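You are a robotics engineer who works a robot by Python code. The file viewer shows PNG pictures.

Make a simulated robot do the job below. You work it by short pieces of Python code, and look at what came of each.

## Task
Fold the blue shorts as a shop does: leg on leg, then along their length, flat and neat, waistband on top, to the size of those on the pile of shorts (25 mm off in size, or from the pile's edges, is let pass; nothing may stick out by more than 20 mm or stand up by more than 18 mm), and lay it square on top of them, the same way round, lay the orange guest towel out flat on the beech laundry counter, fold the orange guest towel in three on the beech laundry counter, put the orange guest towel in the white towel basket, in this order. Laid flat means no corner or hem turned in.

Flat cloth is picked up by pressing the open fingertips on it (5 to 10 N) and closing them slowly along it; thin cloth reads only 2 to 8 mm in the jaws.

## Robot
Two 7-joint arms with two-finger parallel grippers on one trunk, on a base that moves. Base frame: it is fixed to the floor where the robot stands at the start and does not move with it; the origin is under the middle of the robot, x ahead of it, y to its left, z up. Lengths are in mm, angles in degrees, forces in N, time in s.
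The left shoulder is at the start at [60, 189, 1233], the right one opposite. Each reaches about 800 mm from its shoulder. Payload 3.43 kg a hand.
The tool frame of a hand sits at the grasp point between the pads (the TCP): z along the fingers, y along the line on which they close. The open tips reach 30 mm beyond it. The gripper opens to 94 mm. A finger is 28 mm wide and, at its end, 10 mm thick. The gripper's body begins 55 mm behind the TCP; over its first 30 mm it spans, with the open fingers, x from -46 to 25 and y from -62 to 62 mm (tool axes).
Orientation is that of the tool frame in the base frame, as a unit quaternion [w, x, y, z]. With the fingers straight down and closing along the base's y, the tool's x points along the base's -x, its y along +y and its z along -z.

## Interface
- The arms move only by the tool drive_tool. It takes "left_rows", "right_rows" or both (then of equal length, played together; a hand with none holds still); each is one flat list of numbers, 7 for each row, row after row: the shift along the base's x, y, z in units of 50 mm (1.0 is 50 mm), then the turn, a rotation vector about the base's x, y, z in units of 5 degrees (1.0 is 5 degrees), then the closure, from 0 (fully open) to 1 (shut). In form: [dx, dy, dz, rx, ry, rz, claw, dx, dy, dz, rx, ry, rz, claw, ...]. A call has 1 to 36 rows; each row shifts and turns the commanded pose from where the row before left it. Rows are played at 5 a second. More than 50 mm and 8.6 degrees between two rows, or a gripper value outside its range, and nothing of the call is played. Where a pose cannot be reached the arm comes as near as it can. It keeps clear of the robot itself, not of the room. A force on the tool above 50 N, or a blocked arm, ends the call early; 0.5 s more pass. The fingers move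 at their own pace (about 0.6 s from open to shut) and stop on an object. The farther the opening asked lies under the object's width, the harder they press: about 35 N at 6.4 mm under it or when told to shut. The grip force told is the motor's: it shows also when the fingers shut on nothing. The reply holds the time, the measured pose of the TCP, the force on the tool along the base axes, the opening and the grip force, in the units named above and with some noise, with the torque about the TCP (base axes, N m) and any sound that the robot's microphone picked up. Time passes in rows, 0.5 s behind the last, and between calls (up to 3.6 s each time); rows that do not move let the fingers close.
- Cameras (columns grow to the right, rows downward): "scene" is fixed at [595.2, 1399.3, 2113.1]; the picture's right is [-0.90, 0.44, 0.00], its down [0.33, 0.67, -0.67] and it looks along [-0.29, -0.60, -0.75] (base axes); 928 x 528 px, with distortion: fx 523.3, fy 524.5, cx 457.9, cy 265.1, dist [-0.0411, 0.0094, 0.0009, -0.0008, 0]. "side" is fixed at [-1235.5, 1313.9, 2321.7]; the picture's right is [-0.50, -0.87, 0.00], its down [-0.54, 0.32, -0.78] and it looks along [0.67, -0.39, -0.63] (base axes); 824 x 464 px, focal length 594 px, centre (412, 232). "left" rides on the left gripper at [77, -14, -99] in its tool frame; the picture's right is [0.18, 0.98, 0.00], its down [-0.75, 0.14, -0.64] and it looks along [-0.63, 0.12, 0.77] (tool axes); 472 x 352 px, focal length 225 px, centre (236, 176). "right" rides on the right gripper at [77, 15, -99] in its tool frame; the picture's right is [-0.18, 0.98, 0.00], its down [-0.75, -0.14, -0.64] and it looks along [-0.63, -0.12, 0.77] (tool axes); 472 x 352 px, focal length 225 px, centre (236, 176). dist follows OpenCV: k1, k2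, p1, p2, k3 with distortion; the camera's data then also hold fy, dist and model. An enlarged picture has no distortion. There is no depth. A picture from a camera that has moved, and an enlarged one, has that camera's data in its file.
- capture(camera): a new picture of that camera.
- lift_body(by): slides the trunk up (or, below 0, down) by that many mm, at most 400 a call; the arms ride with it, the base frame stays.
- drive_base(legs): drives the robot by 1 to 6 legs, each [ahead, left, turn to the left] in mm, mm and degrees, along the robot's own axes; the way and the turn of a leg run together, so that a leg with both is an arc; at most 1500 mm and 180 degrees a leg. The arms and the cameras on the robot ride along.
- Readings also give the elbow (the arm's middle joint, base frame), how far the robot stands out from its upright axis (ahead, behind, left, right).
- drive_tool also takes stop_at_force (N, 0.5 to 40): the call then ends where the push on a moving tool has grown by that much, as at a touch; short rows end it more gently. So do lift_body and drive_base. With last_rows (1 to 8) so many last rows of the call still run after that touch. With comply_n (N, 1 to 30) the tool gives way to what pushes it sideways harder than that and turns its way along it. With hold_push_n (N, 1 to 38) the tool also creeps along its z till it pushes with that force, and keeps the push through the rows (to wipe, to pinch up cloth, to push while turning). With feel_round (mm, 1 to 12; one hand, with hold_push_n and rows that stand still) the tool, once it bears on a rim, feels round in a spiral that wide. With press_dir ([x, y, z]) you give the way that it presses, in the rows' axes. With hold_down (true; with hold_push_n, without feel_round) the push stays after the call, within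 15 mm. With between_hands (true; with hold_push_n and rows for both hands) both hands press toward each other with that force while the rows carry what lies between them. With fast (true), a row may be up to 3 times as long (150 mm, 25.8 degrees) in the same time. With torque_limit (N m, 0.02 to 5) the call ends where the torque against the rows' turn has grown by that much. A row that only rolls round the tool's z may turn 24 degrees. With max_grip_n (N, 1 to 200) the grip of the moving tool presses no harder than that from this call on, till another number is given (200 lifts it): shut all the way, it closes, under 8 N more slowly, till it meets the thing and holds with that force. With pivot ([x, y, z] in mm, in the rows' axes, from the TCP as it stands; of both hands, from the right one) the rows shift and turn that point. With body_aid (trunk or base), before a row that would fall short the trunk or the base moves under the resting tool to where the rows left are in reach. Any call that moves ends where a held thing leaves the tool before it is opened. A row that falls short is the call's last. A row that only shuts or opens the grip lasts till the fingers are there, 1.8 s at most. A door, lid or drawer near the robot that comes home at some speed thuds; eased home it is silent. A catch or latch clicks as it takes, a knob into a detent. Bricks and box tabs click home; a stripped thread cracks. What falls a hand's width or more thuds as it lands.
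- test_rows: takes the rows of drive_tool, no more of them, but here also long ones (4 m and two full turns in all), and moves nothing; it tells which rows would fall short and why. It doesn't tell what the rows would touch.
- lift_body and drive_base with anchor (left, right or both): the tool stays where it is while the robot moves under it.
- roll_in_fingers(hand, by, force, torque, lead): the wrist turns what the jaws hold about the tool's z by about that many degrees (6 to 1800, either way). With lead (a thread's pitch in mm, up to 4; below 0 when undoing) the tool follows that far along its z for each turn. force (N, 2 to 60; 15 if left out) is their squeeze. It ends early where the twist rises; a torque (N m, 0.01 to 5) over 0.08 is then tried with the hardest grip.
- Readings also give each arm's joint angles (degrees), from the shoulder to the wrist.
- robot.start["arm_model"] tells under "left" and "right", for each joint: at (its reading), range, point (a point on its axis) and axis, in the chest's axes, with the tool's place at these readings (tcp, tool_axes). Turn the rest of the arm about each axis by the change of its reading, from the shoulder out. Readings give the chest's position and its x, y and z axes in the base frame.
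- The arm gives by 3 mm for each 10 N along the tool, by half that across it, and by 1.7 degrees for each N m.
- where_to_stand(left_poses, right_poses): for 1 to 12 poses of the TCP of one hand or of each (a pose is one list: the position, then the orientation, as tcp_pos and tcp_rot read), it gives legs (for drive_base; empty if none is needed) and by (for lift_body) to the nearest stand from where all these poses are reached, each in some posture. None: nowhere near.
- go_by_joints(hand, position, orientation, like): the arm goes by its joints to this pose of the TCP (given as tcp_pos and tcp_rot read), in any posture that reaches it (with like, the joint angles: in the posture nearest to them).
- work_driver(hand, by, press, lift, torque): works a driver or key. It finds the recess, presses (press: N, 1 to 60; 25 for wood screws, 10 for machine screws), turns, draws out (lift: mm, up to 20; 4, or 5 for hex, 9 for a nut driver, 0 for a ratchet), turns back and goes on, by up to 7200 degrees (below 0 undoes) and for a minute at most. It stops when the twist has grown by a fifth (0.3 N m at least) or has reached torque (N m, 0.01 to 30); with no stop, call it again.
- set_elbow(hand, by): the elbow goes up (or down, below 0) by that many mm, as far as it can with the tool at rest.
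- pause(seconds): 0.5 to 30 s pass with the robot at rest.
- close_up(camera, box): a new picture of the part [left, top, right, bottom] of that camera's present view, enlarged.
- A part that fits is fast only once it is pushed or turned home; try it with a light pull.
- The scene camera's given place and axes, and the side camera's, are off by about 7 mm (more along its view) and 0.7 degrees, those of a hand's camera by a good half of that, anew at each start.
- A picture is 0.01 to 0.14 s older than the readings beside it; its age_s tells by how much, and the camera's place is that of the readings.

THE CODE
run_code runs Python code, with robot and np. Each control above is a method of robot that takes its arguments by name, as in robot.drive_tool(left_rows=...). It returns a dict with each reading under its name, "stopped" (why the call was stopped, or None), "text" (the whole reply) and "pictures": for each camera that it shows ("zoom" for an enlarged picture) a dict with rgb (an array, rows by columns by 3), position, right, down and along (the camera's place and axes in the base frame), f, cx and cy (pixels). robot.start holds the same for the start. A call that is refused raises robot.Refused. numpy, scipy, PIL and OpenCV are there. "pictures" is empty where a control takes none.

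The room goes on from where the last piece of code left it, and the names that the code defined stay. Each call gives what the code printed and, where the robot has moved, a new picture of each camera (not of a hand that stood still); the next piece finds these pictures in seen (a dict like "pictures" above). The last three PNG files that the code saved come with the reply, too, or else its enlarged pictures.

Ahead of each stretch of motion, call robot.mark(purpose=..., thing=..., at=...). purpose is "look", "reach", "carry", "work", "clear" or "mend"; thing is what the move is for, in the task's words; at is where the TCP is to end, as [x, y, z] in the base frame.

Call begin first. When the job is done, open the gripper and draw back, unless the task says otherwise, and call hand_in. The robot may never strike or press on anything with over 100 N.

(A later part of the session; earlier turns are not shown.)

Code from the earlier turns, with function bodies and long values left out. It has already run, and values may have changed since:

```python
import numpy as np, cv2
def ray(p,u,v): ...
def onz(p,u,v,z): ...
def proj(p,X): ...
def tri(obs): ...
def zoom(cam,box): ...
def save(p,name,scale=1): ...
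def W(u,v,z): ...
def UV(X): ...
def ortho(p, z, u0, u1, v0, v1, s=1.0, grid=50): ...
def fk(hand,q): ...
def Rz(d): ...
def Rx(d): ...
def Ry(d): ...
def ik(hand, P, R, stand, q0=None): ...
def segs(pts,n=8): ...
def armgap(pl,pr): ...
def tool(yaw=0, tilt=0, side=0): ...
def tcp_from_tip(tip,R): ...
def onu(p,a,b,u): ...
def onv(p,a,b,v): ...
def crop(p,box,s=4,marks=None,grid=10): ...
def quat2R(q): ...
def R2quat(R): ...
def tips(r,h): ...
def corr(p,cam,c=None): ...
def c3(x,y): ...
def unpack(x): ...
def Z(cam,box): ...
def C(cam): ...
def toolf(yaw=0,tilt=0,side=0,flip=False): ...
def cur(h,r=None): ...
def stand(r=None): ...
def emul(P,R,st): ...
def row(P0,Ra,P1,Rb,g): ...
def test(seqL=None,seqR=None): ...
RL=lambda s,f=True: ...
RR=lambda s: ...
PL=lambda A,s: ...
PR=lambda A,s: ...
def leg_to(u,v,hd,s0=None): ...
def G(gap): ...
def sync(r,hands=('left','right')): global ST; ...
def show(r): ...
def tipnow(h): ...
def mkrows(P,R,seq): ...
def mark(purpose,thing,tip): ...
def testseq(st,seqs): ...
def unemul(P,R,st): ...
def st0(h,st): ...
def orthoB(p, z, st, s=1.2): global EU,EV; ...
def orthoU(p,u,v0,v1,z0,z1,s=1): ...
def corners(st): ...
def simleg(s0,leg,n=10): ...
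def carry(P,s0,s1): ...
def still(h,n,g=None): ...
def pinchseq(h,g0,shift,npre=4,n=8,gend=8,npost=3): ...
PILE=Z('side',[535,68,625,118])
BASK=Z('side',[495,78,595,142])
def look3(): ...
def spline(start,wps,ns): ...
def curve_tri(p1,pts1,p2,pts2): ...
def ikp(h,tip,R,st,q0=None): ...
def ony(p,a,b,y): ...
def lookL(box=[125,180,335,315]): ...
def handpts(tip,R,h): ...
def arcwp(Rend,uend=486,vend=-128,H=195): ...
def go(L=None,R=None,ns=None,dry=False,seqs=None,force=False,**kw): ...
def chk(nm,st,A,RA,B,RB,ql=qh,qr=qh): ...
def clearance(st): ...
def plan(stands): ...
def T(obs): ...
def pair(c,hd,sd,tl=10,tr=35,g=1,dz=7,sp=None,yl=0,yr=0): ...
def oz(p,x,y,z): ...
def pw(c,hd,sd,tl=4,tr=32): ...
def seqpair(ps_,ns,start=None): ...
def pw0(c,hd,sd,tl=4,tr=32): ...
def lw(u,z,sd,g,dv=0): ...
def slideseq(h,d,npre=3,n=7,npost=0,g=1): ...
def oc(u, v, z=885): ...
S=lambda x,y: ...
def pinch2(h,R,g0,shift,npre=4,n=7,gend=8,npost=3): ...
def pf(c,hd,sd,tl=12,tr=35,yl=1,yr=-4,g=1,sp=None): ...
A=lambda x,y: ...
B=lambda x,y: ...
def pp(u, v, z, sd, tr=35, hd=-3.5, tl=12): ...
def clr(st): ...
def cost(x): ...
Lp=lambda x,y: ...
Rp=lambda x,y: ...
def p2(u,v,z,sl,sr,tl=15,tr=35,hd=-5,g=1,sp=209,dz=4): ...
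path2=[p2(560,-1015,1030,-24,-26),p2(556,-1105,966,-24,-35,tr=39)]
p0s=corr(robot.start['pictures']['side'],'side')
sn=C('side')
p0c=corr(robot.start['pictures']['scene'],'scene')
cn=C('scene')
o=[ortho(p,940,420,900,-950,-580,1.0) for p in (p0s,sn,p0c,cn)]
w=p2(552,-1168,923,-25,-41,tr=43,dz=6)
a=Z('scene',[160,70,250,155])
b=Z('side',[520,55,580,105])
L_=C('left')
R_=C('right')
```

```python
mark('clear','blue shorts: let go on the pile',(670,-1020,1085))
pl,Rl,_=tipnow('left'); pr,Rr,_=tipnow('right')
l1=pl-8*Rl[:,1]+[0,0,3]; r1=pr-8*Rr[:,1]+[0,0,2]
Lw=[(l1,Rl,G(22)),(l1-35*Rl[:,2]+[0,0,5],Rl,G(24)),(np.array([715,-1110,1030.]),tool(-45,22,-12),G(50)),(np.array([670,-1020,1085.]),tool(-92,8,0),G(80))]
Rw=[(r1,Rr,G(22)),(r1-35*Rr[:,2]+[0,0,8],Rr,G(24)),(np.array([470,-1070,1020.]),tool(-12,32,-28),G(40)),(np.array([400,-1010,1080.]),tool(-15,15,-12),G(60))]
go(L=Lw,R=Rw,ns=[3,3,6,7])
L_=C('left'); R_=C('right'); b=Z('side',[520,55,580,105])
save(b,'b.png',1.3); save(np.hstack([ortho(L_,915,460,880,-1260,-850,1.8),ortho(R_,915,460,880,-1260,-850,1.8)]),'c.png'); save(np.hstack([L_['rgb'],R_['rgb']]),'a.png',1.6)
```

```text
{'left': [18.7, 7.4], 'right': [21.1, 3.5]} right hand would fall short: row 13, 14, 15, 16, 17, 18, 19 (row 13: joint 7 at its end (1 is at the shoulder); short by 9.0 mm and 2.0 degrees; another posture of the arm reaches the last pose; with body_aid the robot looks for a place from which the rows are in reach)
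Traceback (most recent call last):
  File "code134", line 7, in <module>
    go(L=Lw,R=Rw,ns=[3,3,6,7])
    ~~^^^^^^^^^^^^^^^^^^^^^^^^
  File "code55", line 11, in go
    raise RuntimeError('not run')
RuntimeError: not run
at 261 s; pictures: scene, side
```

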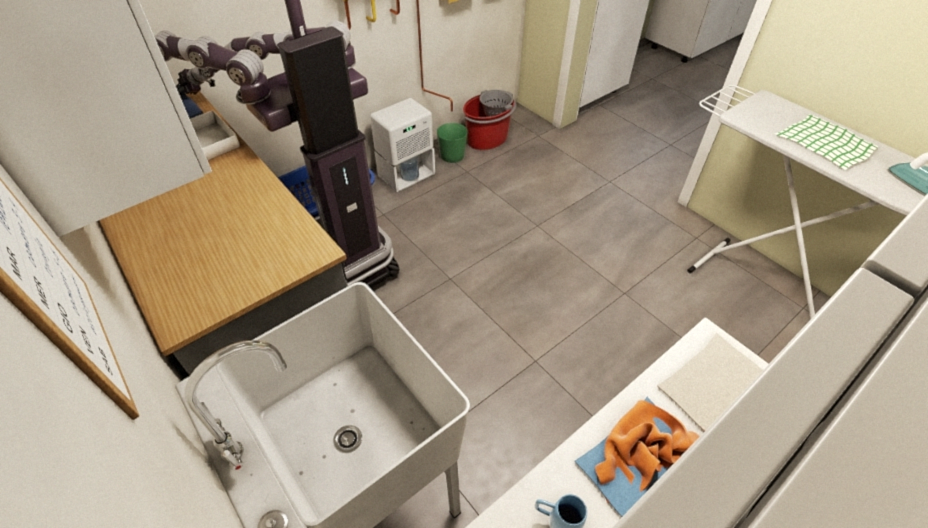

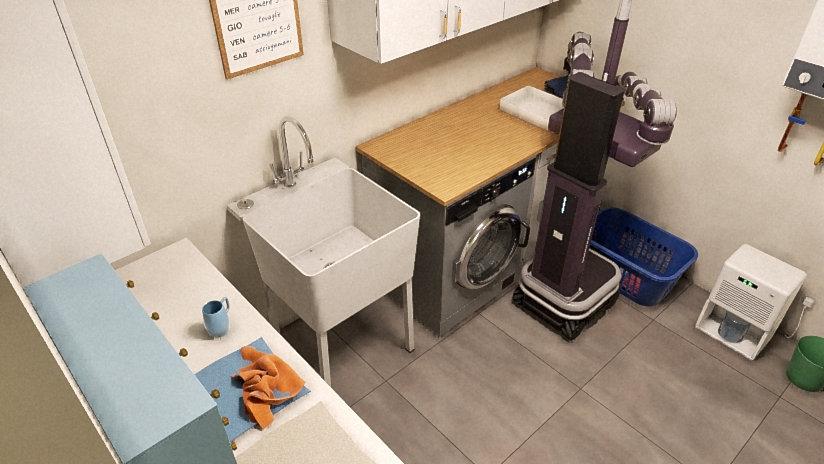

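```python
pl_=C('left'); pr_=C('right'); ps_=C('side')
save(pl_,'l.png',2); save(pr_,'r.png',2)
z=Z('side',[490,30,610,130]); save(z,'s.png',1)
print(tipnow('left'),tipnow('right'))
```

```text
(array([  760.5, -1185.2,   924.1]), array([[-1. ,  0.1,  0.2],
       [-0. ,  0.9, -0.4],
       [-0.2, -0.4, -0.9]]), 1.0) (array([  552.3, -1166.3,   926.8]), array([[-0.8,  0.1,  0.6],
       [-0.3,  0.7, -0.6],
       [-0.5, -0.7, -0.5]]), 1.0)
at 261 s; pictures: l.png, r.png, s.png
```

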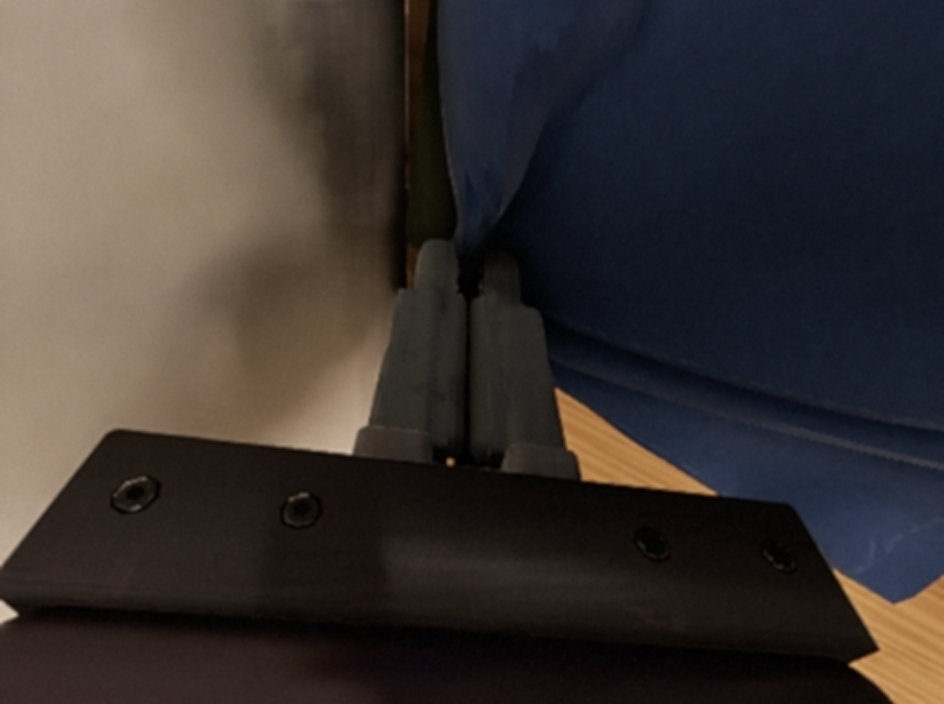

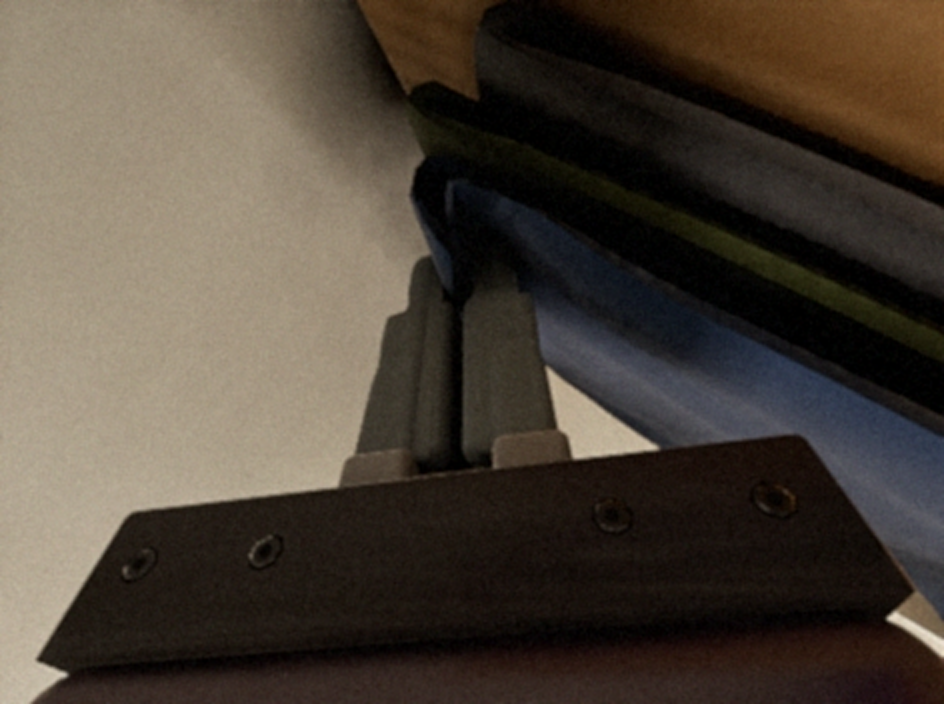

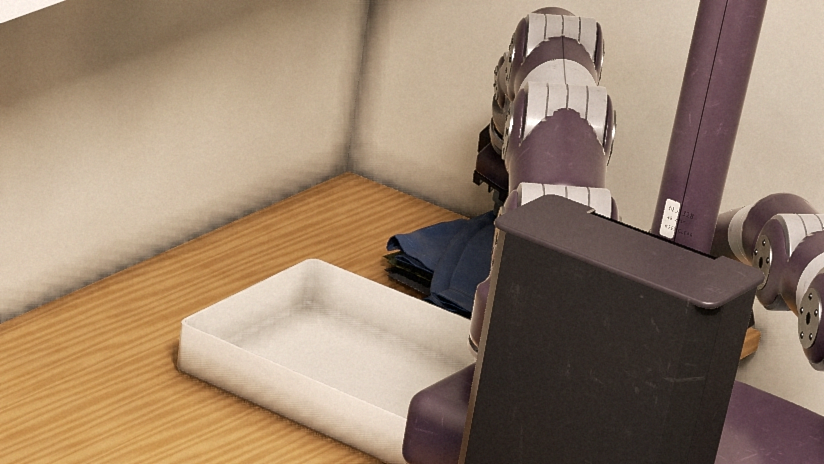

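```python
pl,Rl,_=tipnow('left'); pr,Rr,_=tipnow('right')
l1=pl-8*Rl[:,1]+[0,0,3]; r1=pr-8*Rr[:,1]+[0,0,3]
print(l1,r1, l1-35*Rl[:,2], r1-35*Rr[:,2])
Lp=[(l1,Rl,G(22)),(l1-35*Rl[:,2],Rl,G(22)),((715,-1110,1030),tool(-45,22,-12),G(50)),((670,-1020,1085),tool(-92,8,0),G(80))]
opts={
'a':[((510,-1080,1010),tool(-9,33,-30),G(40)),((450,-1000,1100),tool(-20,15,-10),G(60))],
'b':[((510,-1080,1010),tool(-25,33,-25),G(40)),((430,-1020,1080),tool(-70,25,0),G(60))],
'c':[((500,-1090,1010),tool(-35,35,-20),G(40)),((420,-1050,1060),tool(-90,25,0),G(60))],
'd':[((520,-1090,1000),tool(-20,30,-28),G(40)),((450,-1040,1060),tool(-60,10,-5),G(60))],
}
for k,o in opts.items():
    Rp=[(r1,Rr,G(22)),(r1-35*Rr[:,2],Rr,G(22))]+o
    print(k,go(Lp,Rp,[3,3,6,7],dry=True))
```

```text
[  759.9 -1192.4   930.5] [  551.4 -1172.2   935. ] [  751.9 -1177.6   961.1] [  530.2 -1151.9   954.1]
{'left': [18.7, 7.4], 'right': [22.8, 4.5]} right hand would fall short: row 12, 13, 14, 15, 16, 17, 18, 19 (row 12: joint 7 at its end (1 is at the shoulder); short by 11.0 mm and 2.0 degrees; another posture of the arm reaches the last pose; with body_aid the robot looks for a place from which the rows are in reach)
a False
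{'left': [18.7, 7.4], 'right': [20.5, 7.6]} every row is in reach
b True
{'left': [18.7, 7.4], 'right': [16.6, 8.7]} every row is in reach
c True
{'left': [18.7, 7.4], 'right': [17.3, 7.8]} right hand would fall short: row 12, 18, 19 (row 12: joint 7 at its end (1 is at the shoulder); short by 3.0 mm and 1.0 degrees; the last pose is in reach with the trunk moved by 200.0 mm; with body_aid the robot looks for a place from which the rows are in reach)
d False
at 261 s; pictures: scene, side
```

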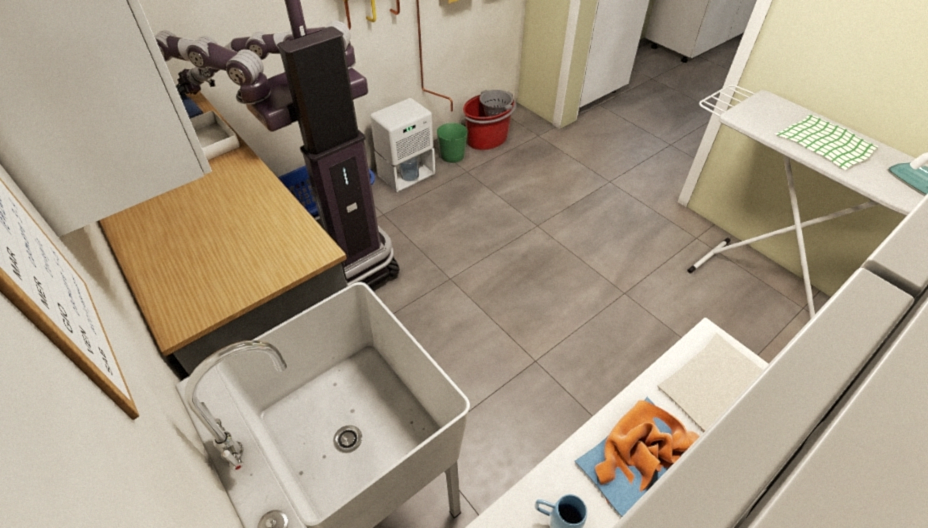

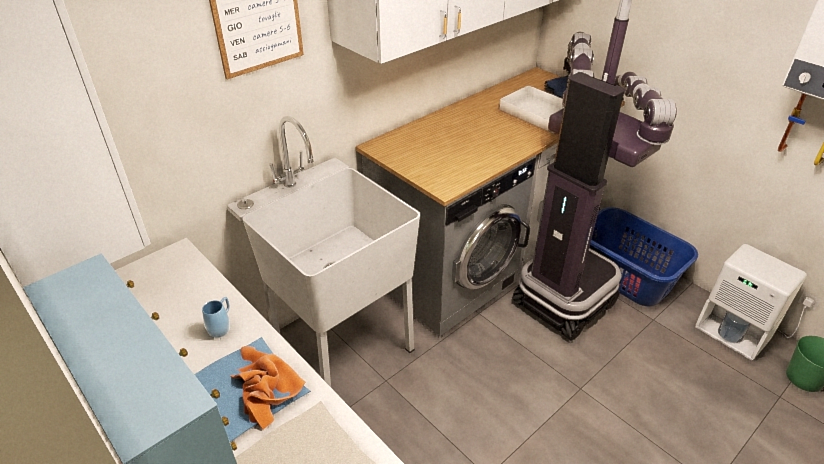

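```python
Rp=[(r1,Rr,G(22)),(r1-35*Rr[:,2],Rr,G(22))]+opts['b']
mark('clear','blue shorts',(670,-1020,1115))
r=go(Lp,Rp,[3,3,6,7])
pL=C('left'); pR=C('right')
save(pL,'l.png',2); save(pR,'r.png',2)
save(ortho(pL,915,480,860,-1250,-880,2.2),'o.png')
```

```text
left rows 19 max step 19 mm 7.4 deg
right rows 19 max step 20 mm 7.6 deg
t 265.0 stopped: None stand [ 181.8 -578.1  -89.6 1194.4]
  left tip [  669.9 -1020.7  1078.8] z [-0.01, -0.14, -0.99] y [1.0, -0.04, -0.01] gap 79.6 F [0.7 0.3 0. ] q [41.0, 32.0, 8.0, 82.0, 7.0, 52.0, -47.0]
  right tip [  430.  -1021.4  1078. ] z [0.15, -0.4, -0.91] y [0.94, 0.35, 0.01] gap 60.1 F [-1.8  1.  -0.8] q [-54.0, 50.0, -14.0, 85.0, 159.0, -39.0, -132.0]
   left joints allow a turn about the tool's z of: [120.0, -220.0] | right joints allow a turn about the tool's z of: [300.0, -40.0] | stops so far: 1
at 265 s; pictures: scene, right, left, side, l.png, r.png, o.png
```

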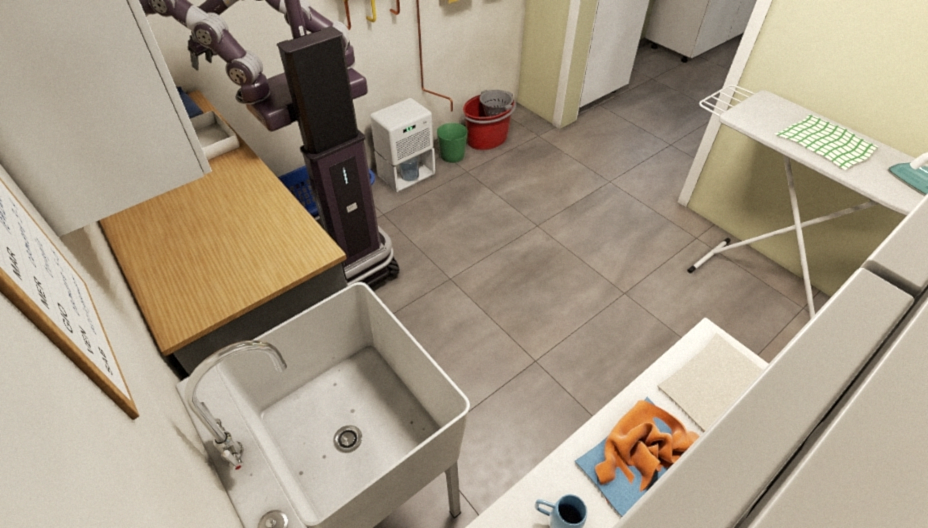

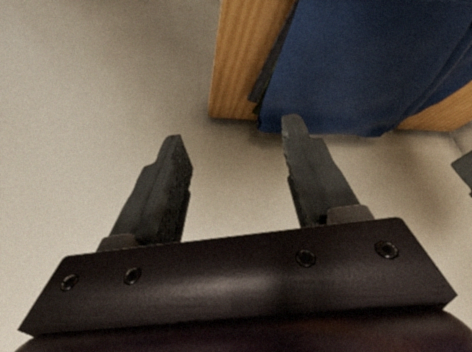

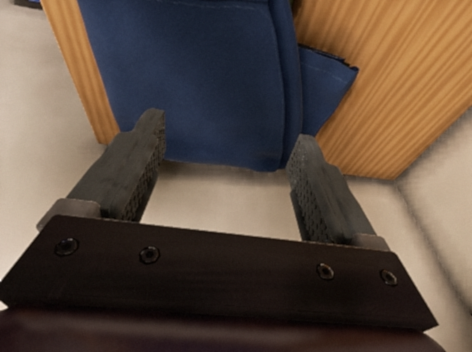

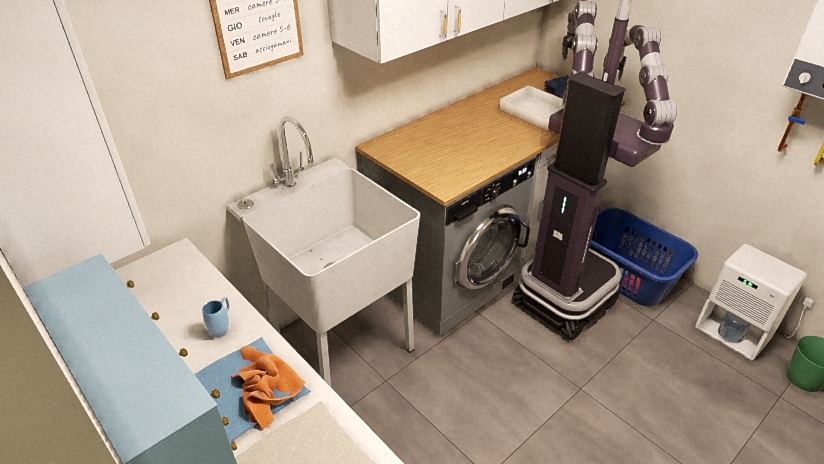

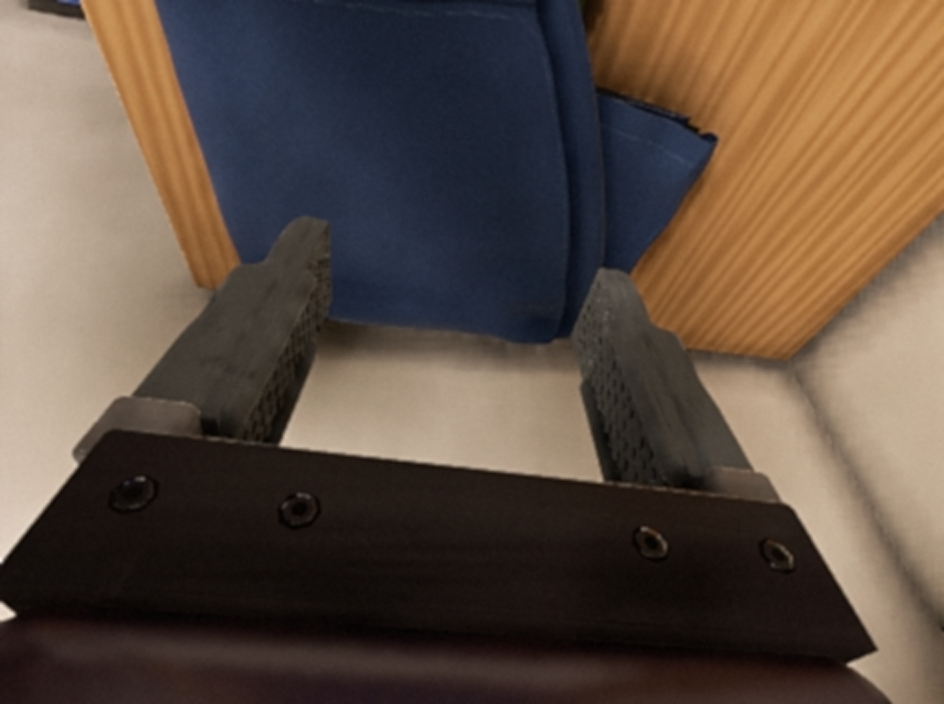

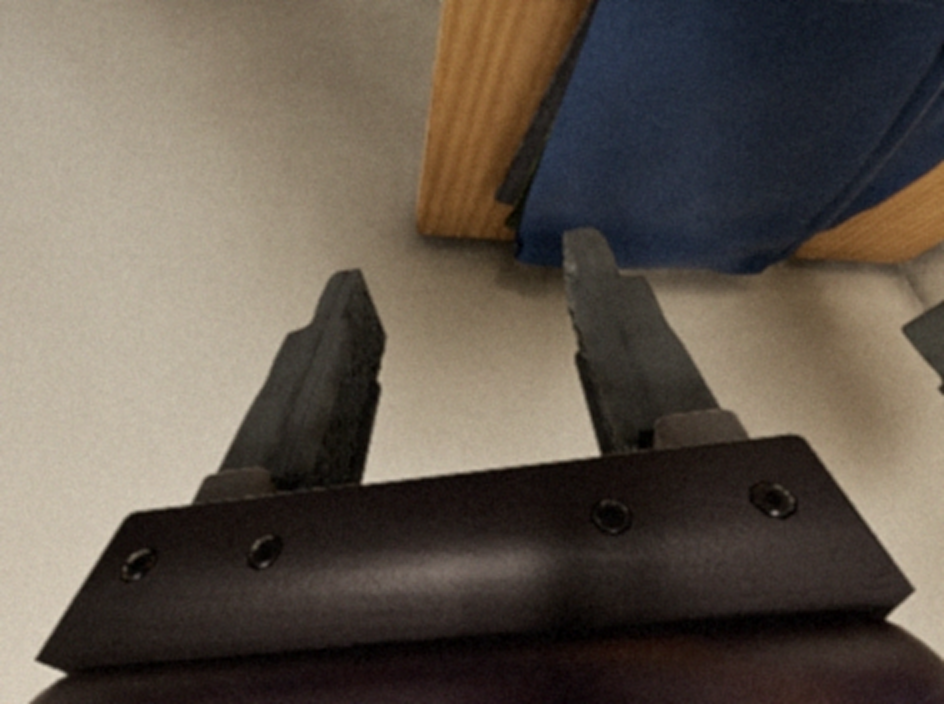

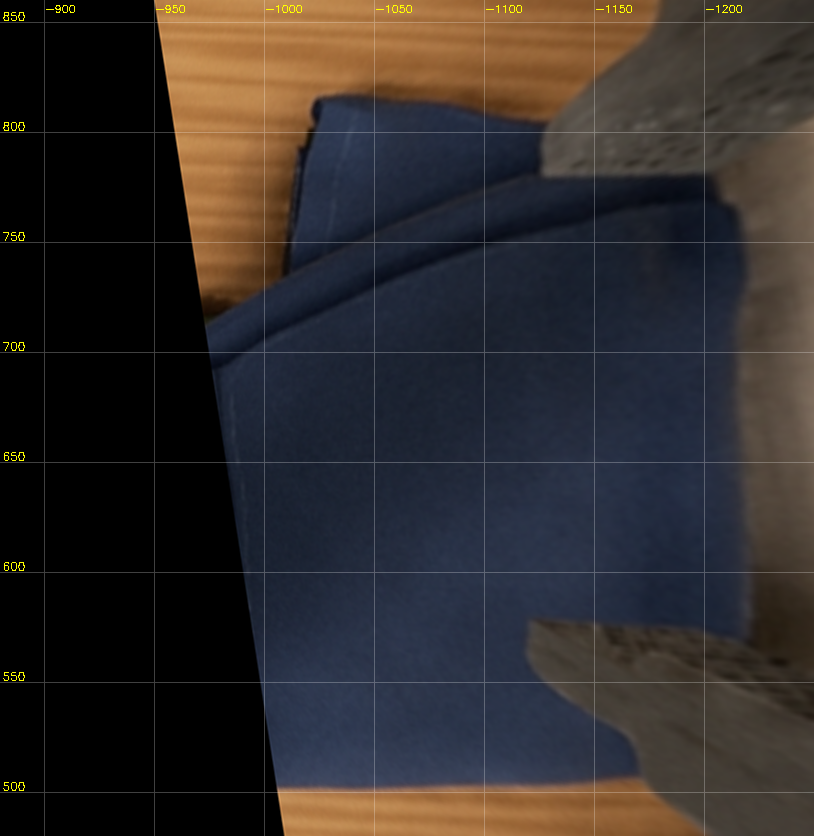

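```python
zR=Z('right',[230,70,410,160]); save(zR,'r.png',2)
zL=Z('left',[150,90,330,200]); save(zL,'l.png',2)
zS=Z('side',[530,60,590,105]); save(zS,'s.png',1)
print(zR['rgb'].shape,zL['rgb'].shape,zS['rgb'].shape)
```

```text
(352, 472, 3) (352, 472, 3) (464, 824, 3)
at 265 s; pictures: r.png, l.png, s.png
```

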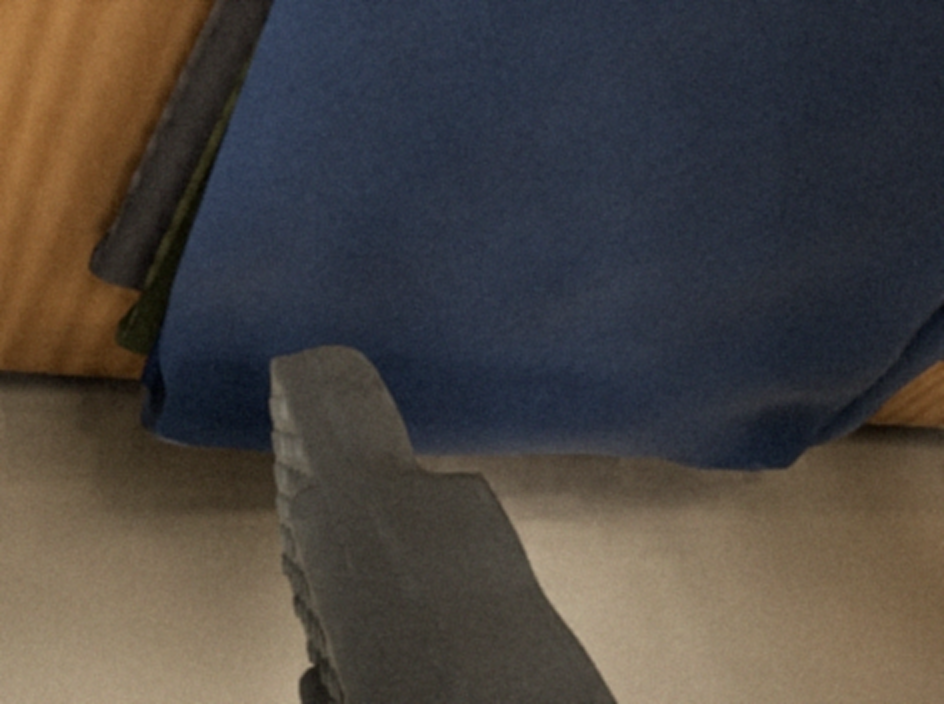

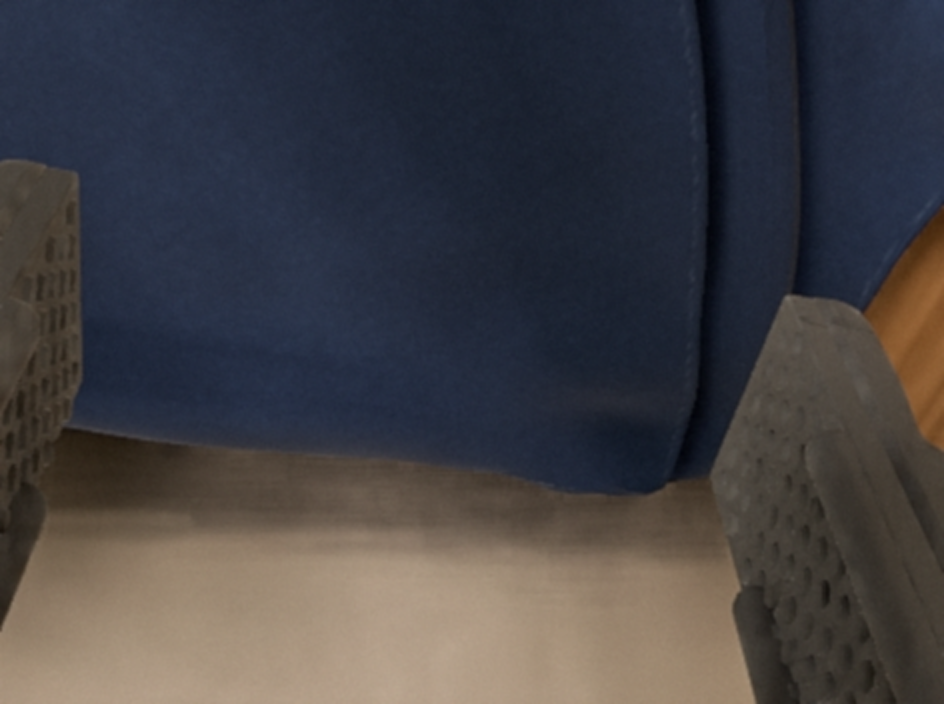

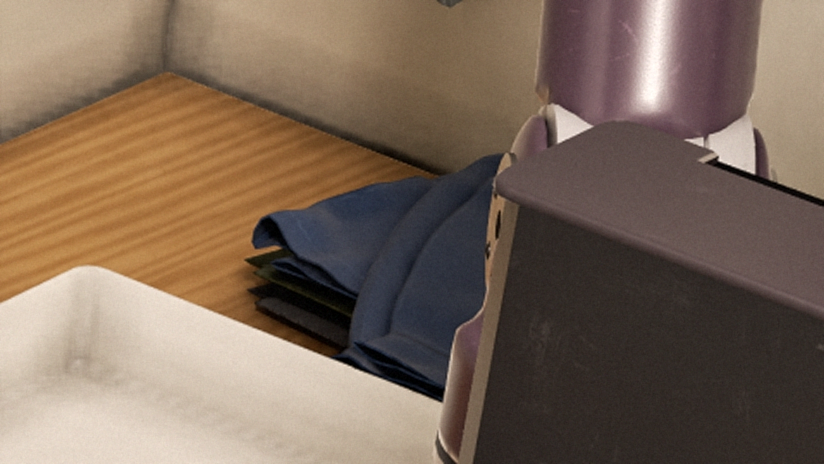

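```python
zC=Z('scene',[160,70,230,130]); save(zC,'c.png',1)
save(ortho(pR,915,480,860,-1250,-880,2.2),'o.png')
print(zC['rgb'].shape)
```

```text
(525, 928, 3)
at 265 s; pictures: c.png, o.png
```

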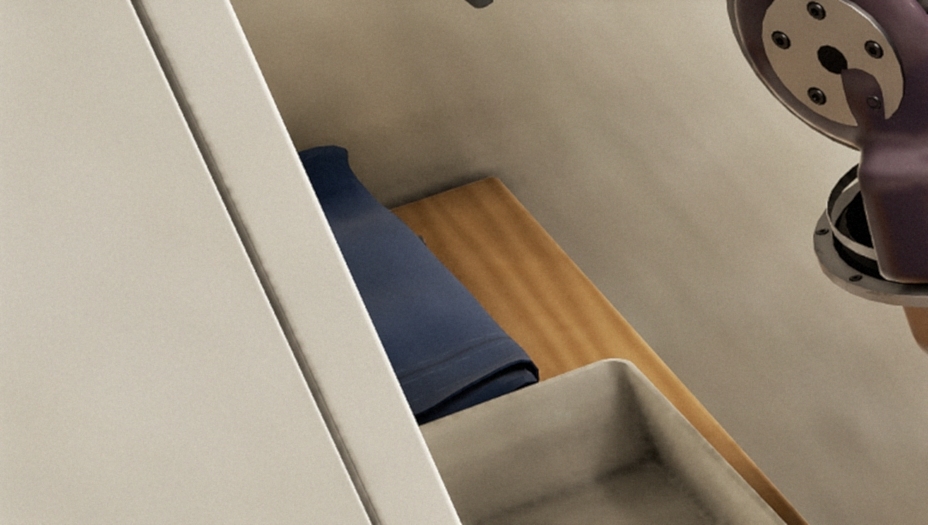

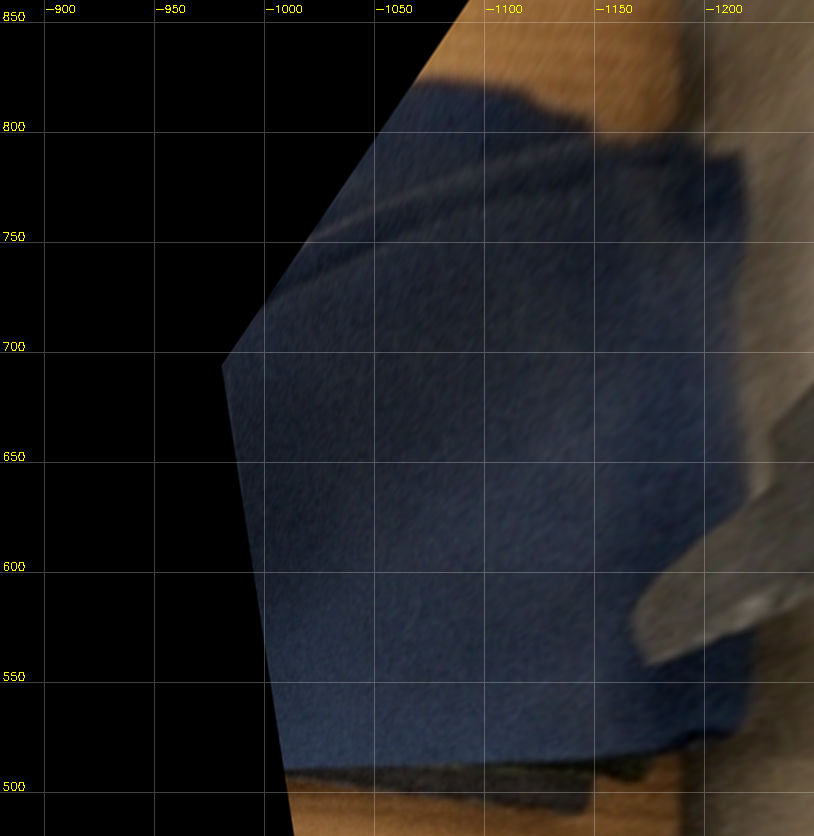

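```python
print('inner fold top',T([(zR,75,215),(zC,345,150)]))
print('outer fold top',T([(zR,395,233),(zL,328,245)]))
print('green fold corner',oz(zR,59,170,903))
print('grey fold corner',oz(zR,46,135,888))
print('hem corner',T([(pL,358,68),(zS,258,222)]))
print('wall/counter edge',oz(zR,10,186,875),oz(zR,460,215,875),oz(pL,394,179,875))
for z in (900,915,930,940): print(z,'waist inner',oz(zC,537,372,z),'waist outer',oz(zS,340,357,z))
```

```text
inner fold top (array([  516.6, -1184.6,   936.5]), [2.7, 2.7])
outer fold top (array([  758.7, -1189.2,   938.3]), [1.1, 1.1])
green fold corner [  511.7 -1185.9   903. ]
grey fold corner [  501.1 -1171.5   888. ]
hem corner (array([  808.8, -1017.3,   929.4]), [2.4, 2.4])
wall/counter edge [  491.2 -1237.2   875. ] [  899.4 -1238.3   875. ] [ 1030.  -1232.5   875. ]
900 waist inner [ 504.5 -976.3  900. ] waist outer [ 720.3 -974.9  900. ]
915 waist inner [ 509.1 -948.9  915. ] waist outer [ 703.  -948.3  915. ]
930 waist inner [ 513.8 -921.5  930. ] waist outer [ 685.8 -921.6  930. ]
940 waist inner [ 516.9 -903.2  940. ] waist outer [ 674.3 -903.9  940. ]
at 265 s; pictures: none, as the robot has not moved
```

```python
mark('reach','blue shorts',(650,-925,1090))
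r=go([((655,-925,1060),tool(-94,0,0),G(30))],None,[6])
pL2=C('left'); save(pL2,'l.png',2)
save(ortho(pL2,918,460,860,-1250,-850,2.2),'o.png')
save(PILE,'p.png',1)
```

```text
left rows 6 max step 20 mm 1.4 deg
t 266.5 stopped: None stand [ 181.9 -578.2  -89.6 1194.4]
  left tip [ 654.8 -924.4 1060.4] z [0.01, -0.0, -1.0] y [1.0, -0.07, 0.01] gap 29.6 F [0.3 0.5 0.1] q [45.0, 21.0, 14.0, 97.0, 0.0, 47.0, -49.0]
  right tip [  430.  -1021.5  1077.8] z [0.15, -0.39, -0.91] y [0.94, 0.35, 0.01] gap 60.1 F [-1.8  1.  -0.8] q [-54.0, 50.0, -14.0, 85.0, 159.0, -39.0, -132.0]
   left joints allow a turn about the tool's z of: [120.0, -220.0] | stops so far: 1
at 267 s; pictures: scene, left, side, l.png, o.png, p.png
```

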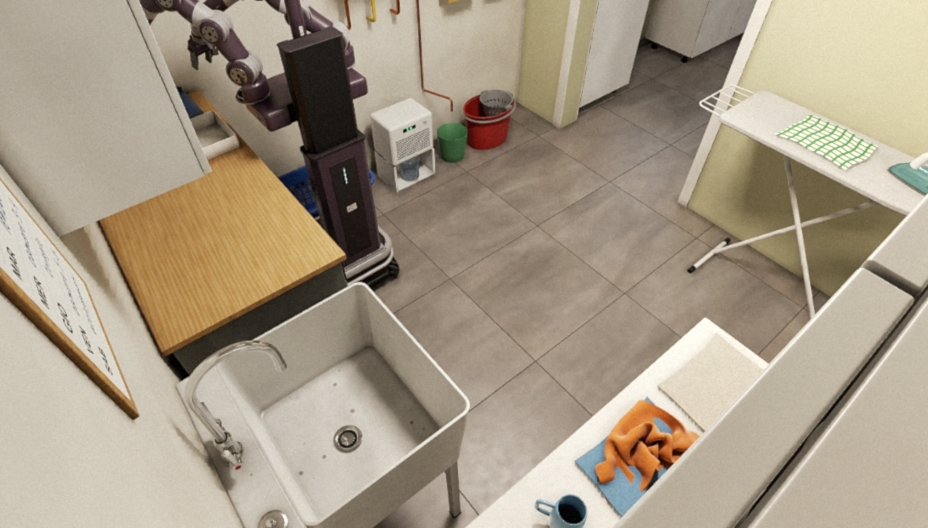

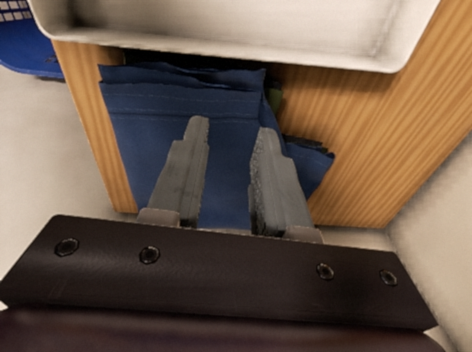

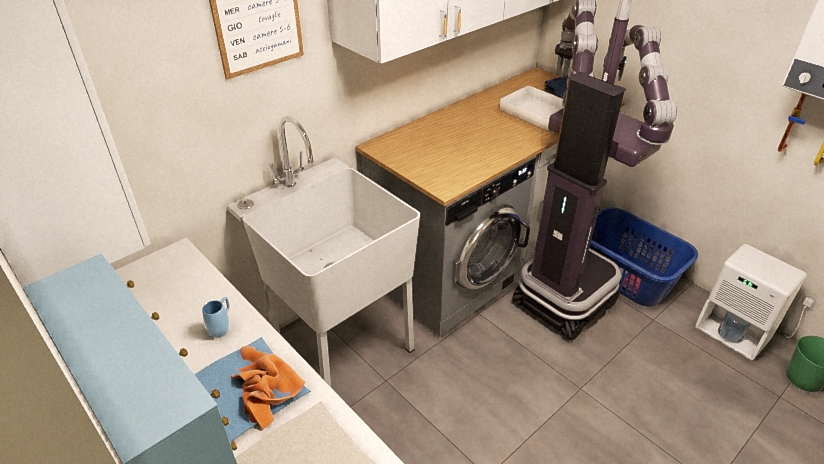

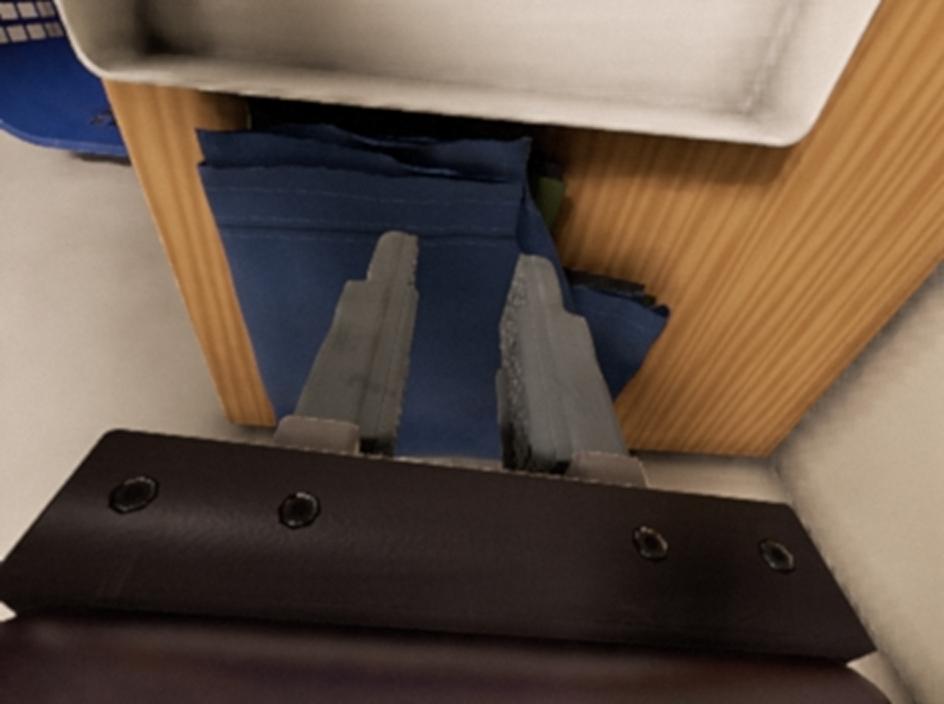

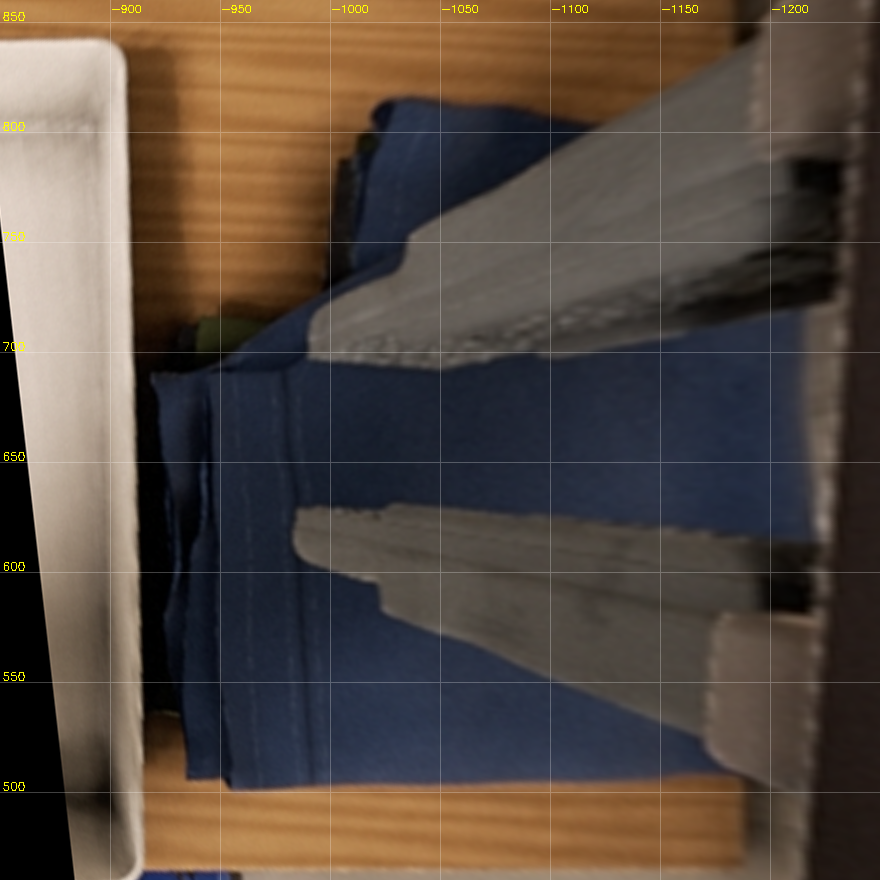

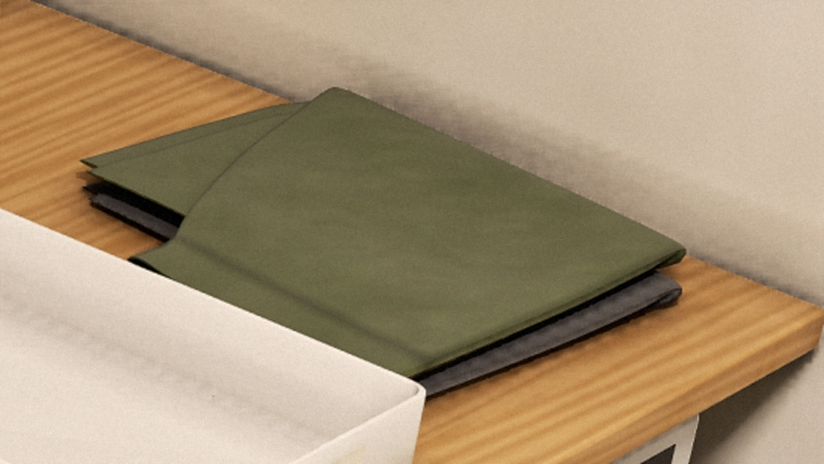

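```python
zW=Z('left',[85,30,305,150]); 
im=np.clip((zW['rgb']/255.)**0.6*255,0,255).astype(np.uint8); save(im,'l.png',2)
zW2=Z('left',[190,45,350,165]); 
im=np.clip((zW2['rgb']/255.)**0.6*255,0,255).astype(np.uint8); save(im,'l2.png',2)
zS=Z('side',[535,68,575,98]); im=np.clip((zS['rgb']/255.)**0.6*255,0,255).astype(np.uint8); save(im,'s.png',1)
print(UV(pL2['position']))
```

```text
[ 649.5 -850.2 1185.8]
at 267 s; pictures: l.png, l2.png, s.png
```

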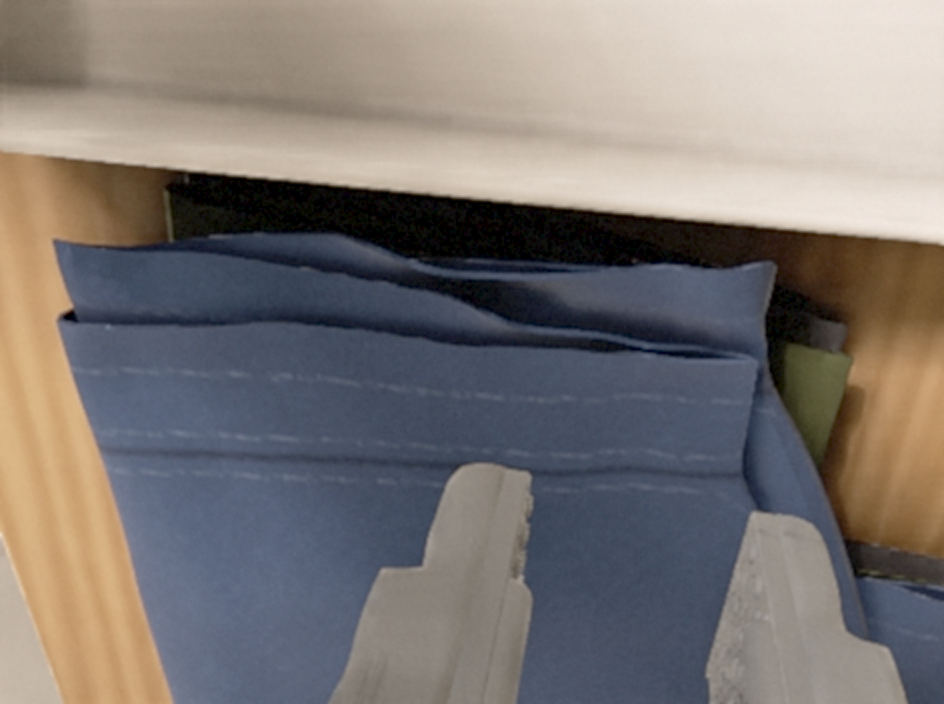

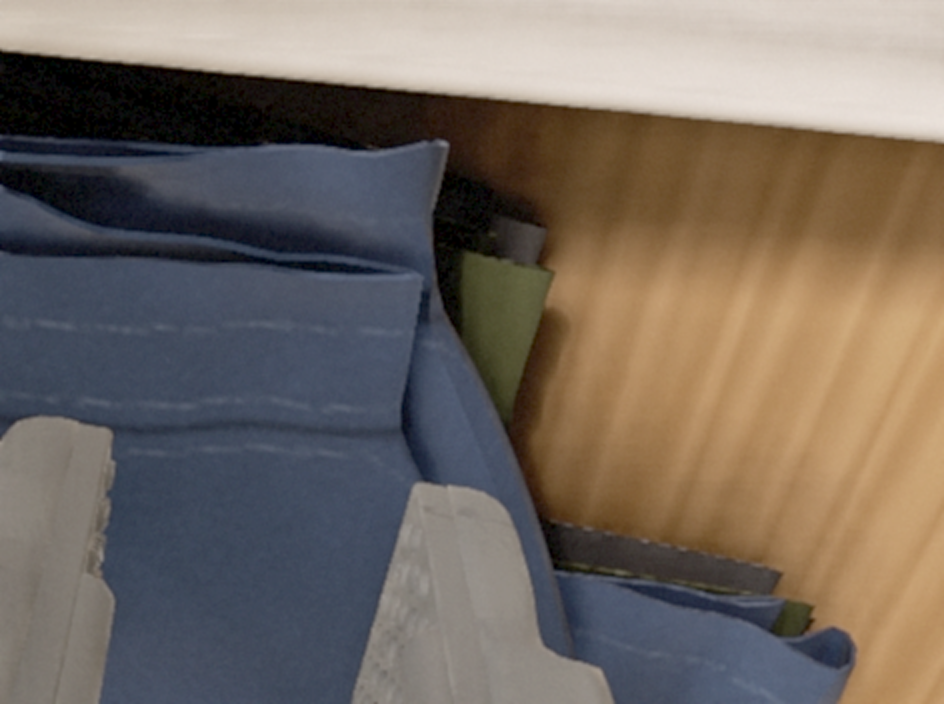

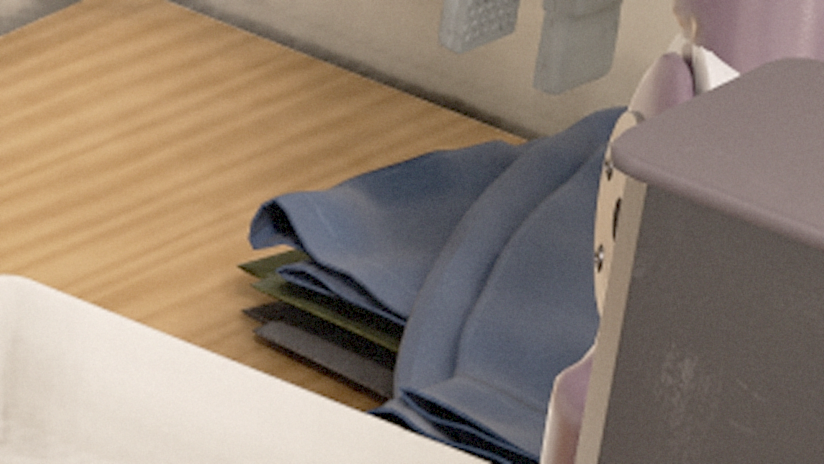

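```python
print('top outer',T([(zW2,210,137.5),(zS,405,391)]))
print('low outer',T([(zW2,222,71),(zS,366,412)]))
print('green hem low',T([(zW2,406,303),(zS,252,286)]))
print('grey hem low',T([(zW2,391,286),(zS,255,335)]))
print('blue low hem',T([(zW2,392,300),(zS,279,272)]))
print('blue top hem roll',T([(zW2,416,314),(zS,265,205)]))
print('green waist outer',oz(zW2,277,136,900),'inner',oz(zW,82,92,900))
print('top inner',T([(zW,29,160),(zC,534,366)]),'low inner',T([(zW,27,120),(zC,539,382)]))
```

```text
top outer (array([ 689.1, -940. ,  930.4]), [0.5, 0.5])
low outer (array([ 688.3, -916.1,  930.8]), [0.2, 0.2])
green hem low (array([  812.7, -1025. ,   897.4]), [1.3, 1.3])
grey hem low (array([  809.8, -1026.3,   879.6]), [0.7, 0.7])
blue low hem (array([  796.8, -1015.6,   911.5]), [0.9, 0.9])
blue top hem roll (array([  797.4, -1004.5,   939.1]), [2.6, 2.6])
green waist outer [ 722.  -947.1  900. ] inner [ 529.3 -922.8  900. ]
top inner (array([ 505.5, -954. ,  917.8]), [3.6, 3.6]) low inner (array([ 510.4, -933.2,  920. ]), [2.8, 2.8])
at 267 s; pictures: none, as the robot has not moved
```

```python
mark('reach','blue shorts',(632,-1030,946))
r=go([((636,-1015,975),tool(-91,3,0),G(65)),((632,-1030,918),tool(-90,0,0),G(70))],None,[5,5])
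p=C('left'); save(p,'l.png',2)
```

```text
left rows 10 max step 31 mm 0.9 deg
t 269.1 stopped: None stand [ 181.8 -578.1  -89.6 1194.4]
  left tip [  631.9 -1029.8   918.3] z [0.0, 0.0, -1.0] y [1.0, 0.0, 0.0] gap 70.6 F [0.2 0.7 1. ] q [34.0, 47.0, 16.0, 78.0, 0.0, 39.0, -33.0]
  right tip [  429.9 -1021.2  1078. ] z [0.15, -0.39, -0.91] y [0.94, 0.35, 0.01] gap 60.1 F [-2.   0.7 -0.8] q [-54.0, 50.0, -14.0, 85.0, 159.0, -39.0, -132.0]
   left joints allow a turn about the tool's z of: [130.0, -200.0] | stops so far: 1
at 269 s; pictures: scene, left, side, l.png
```

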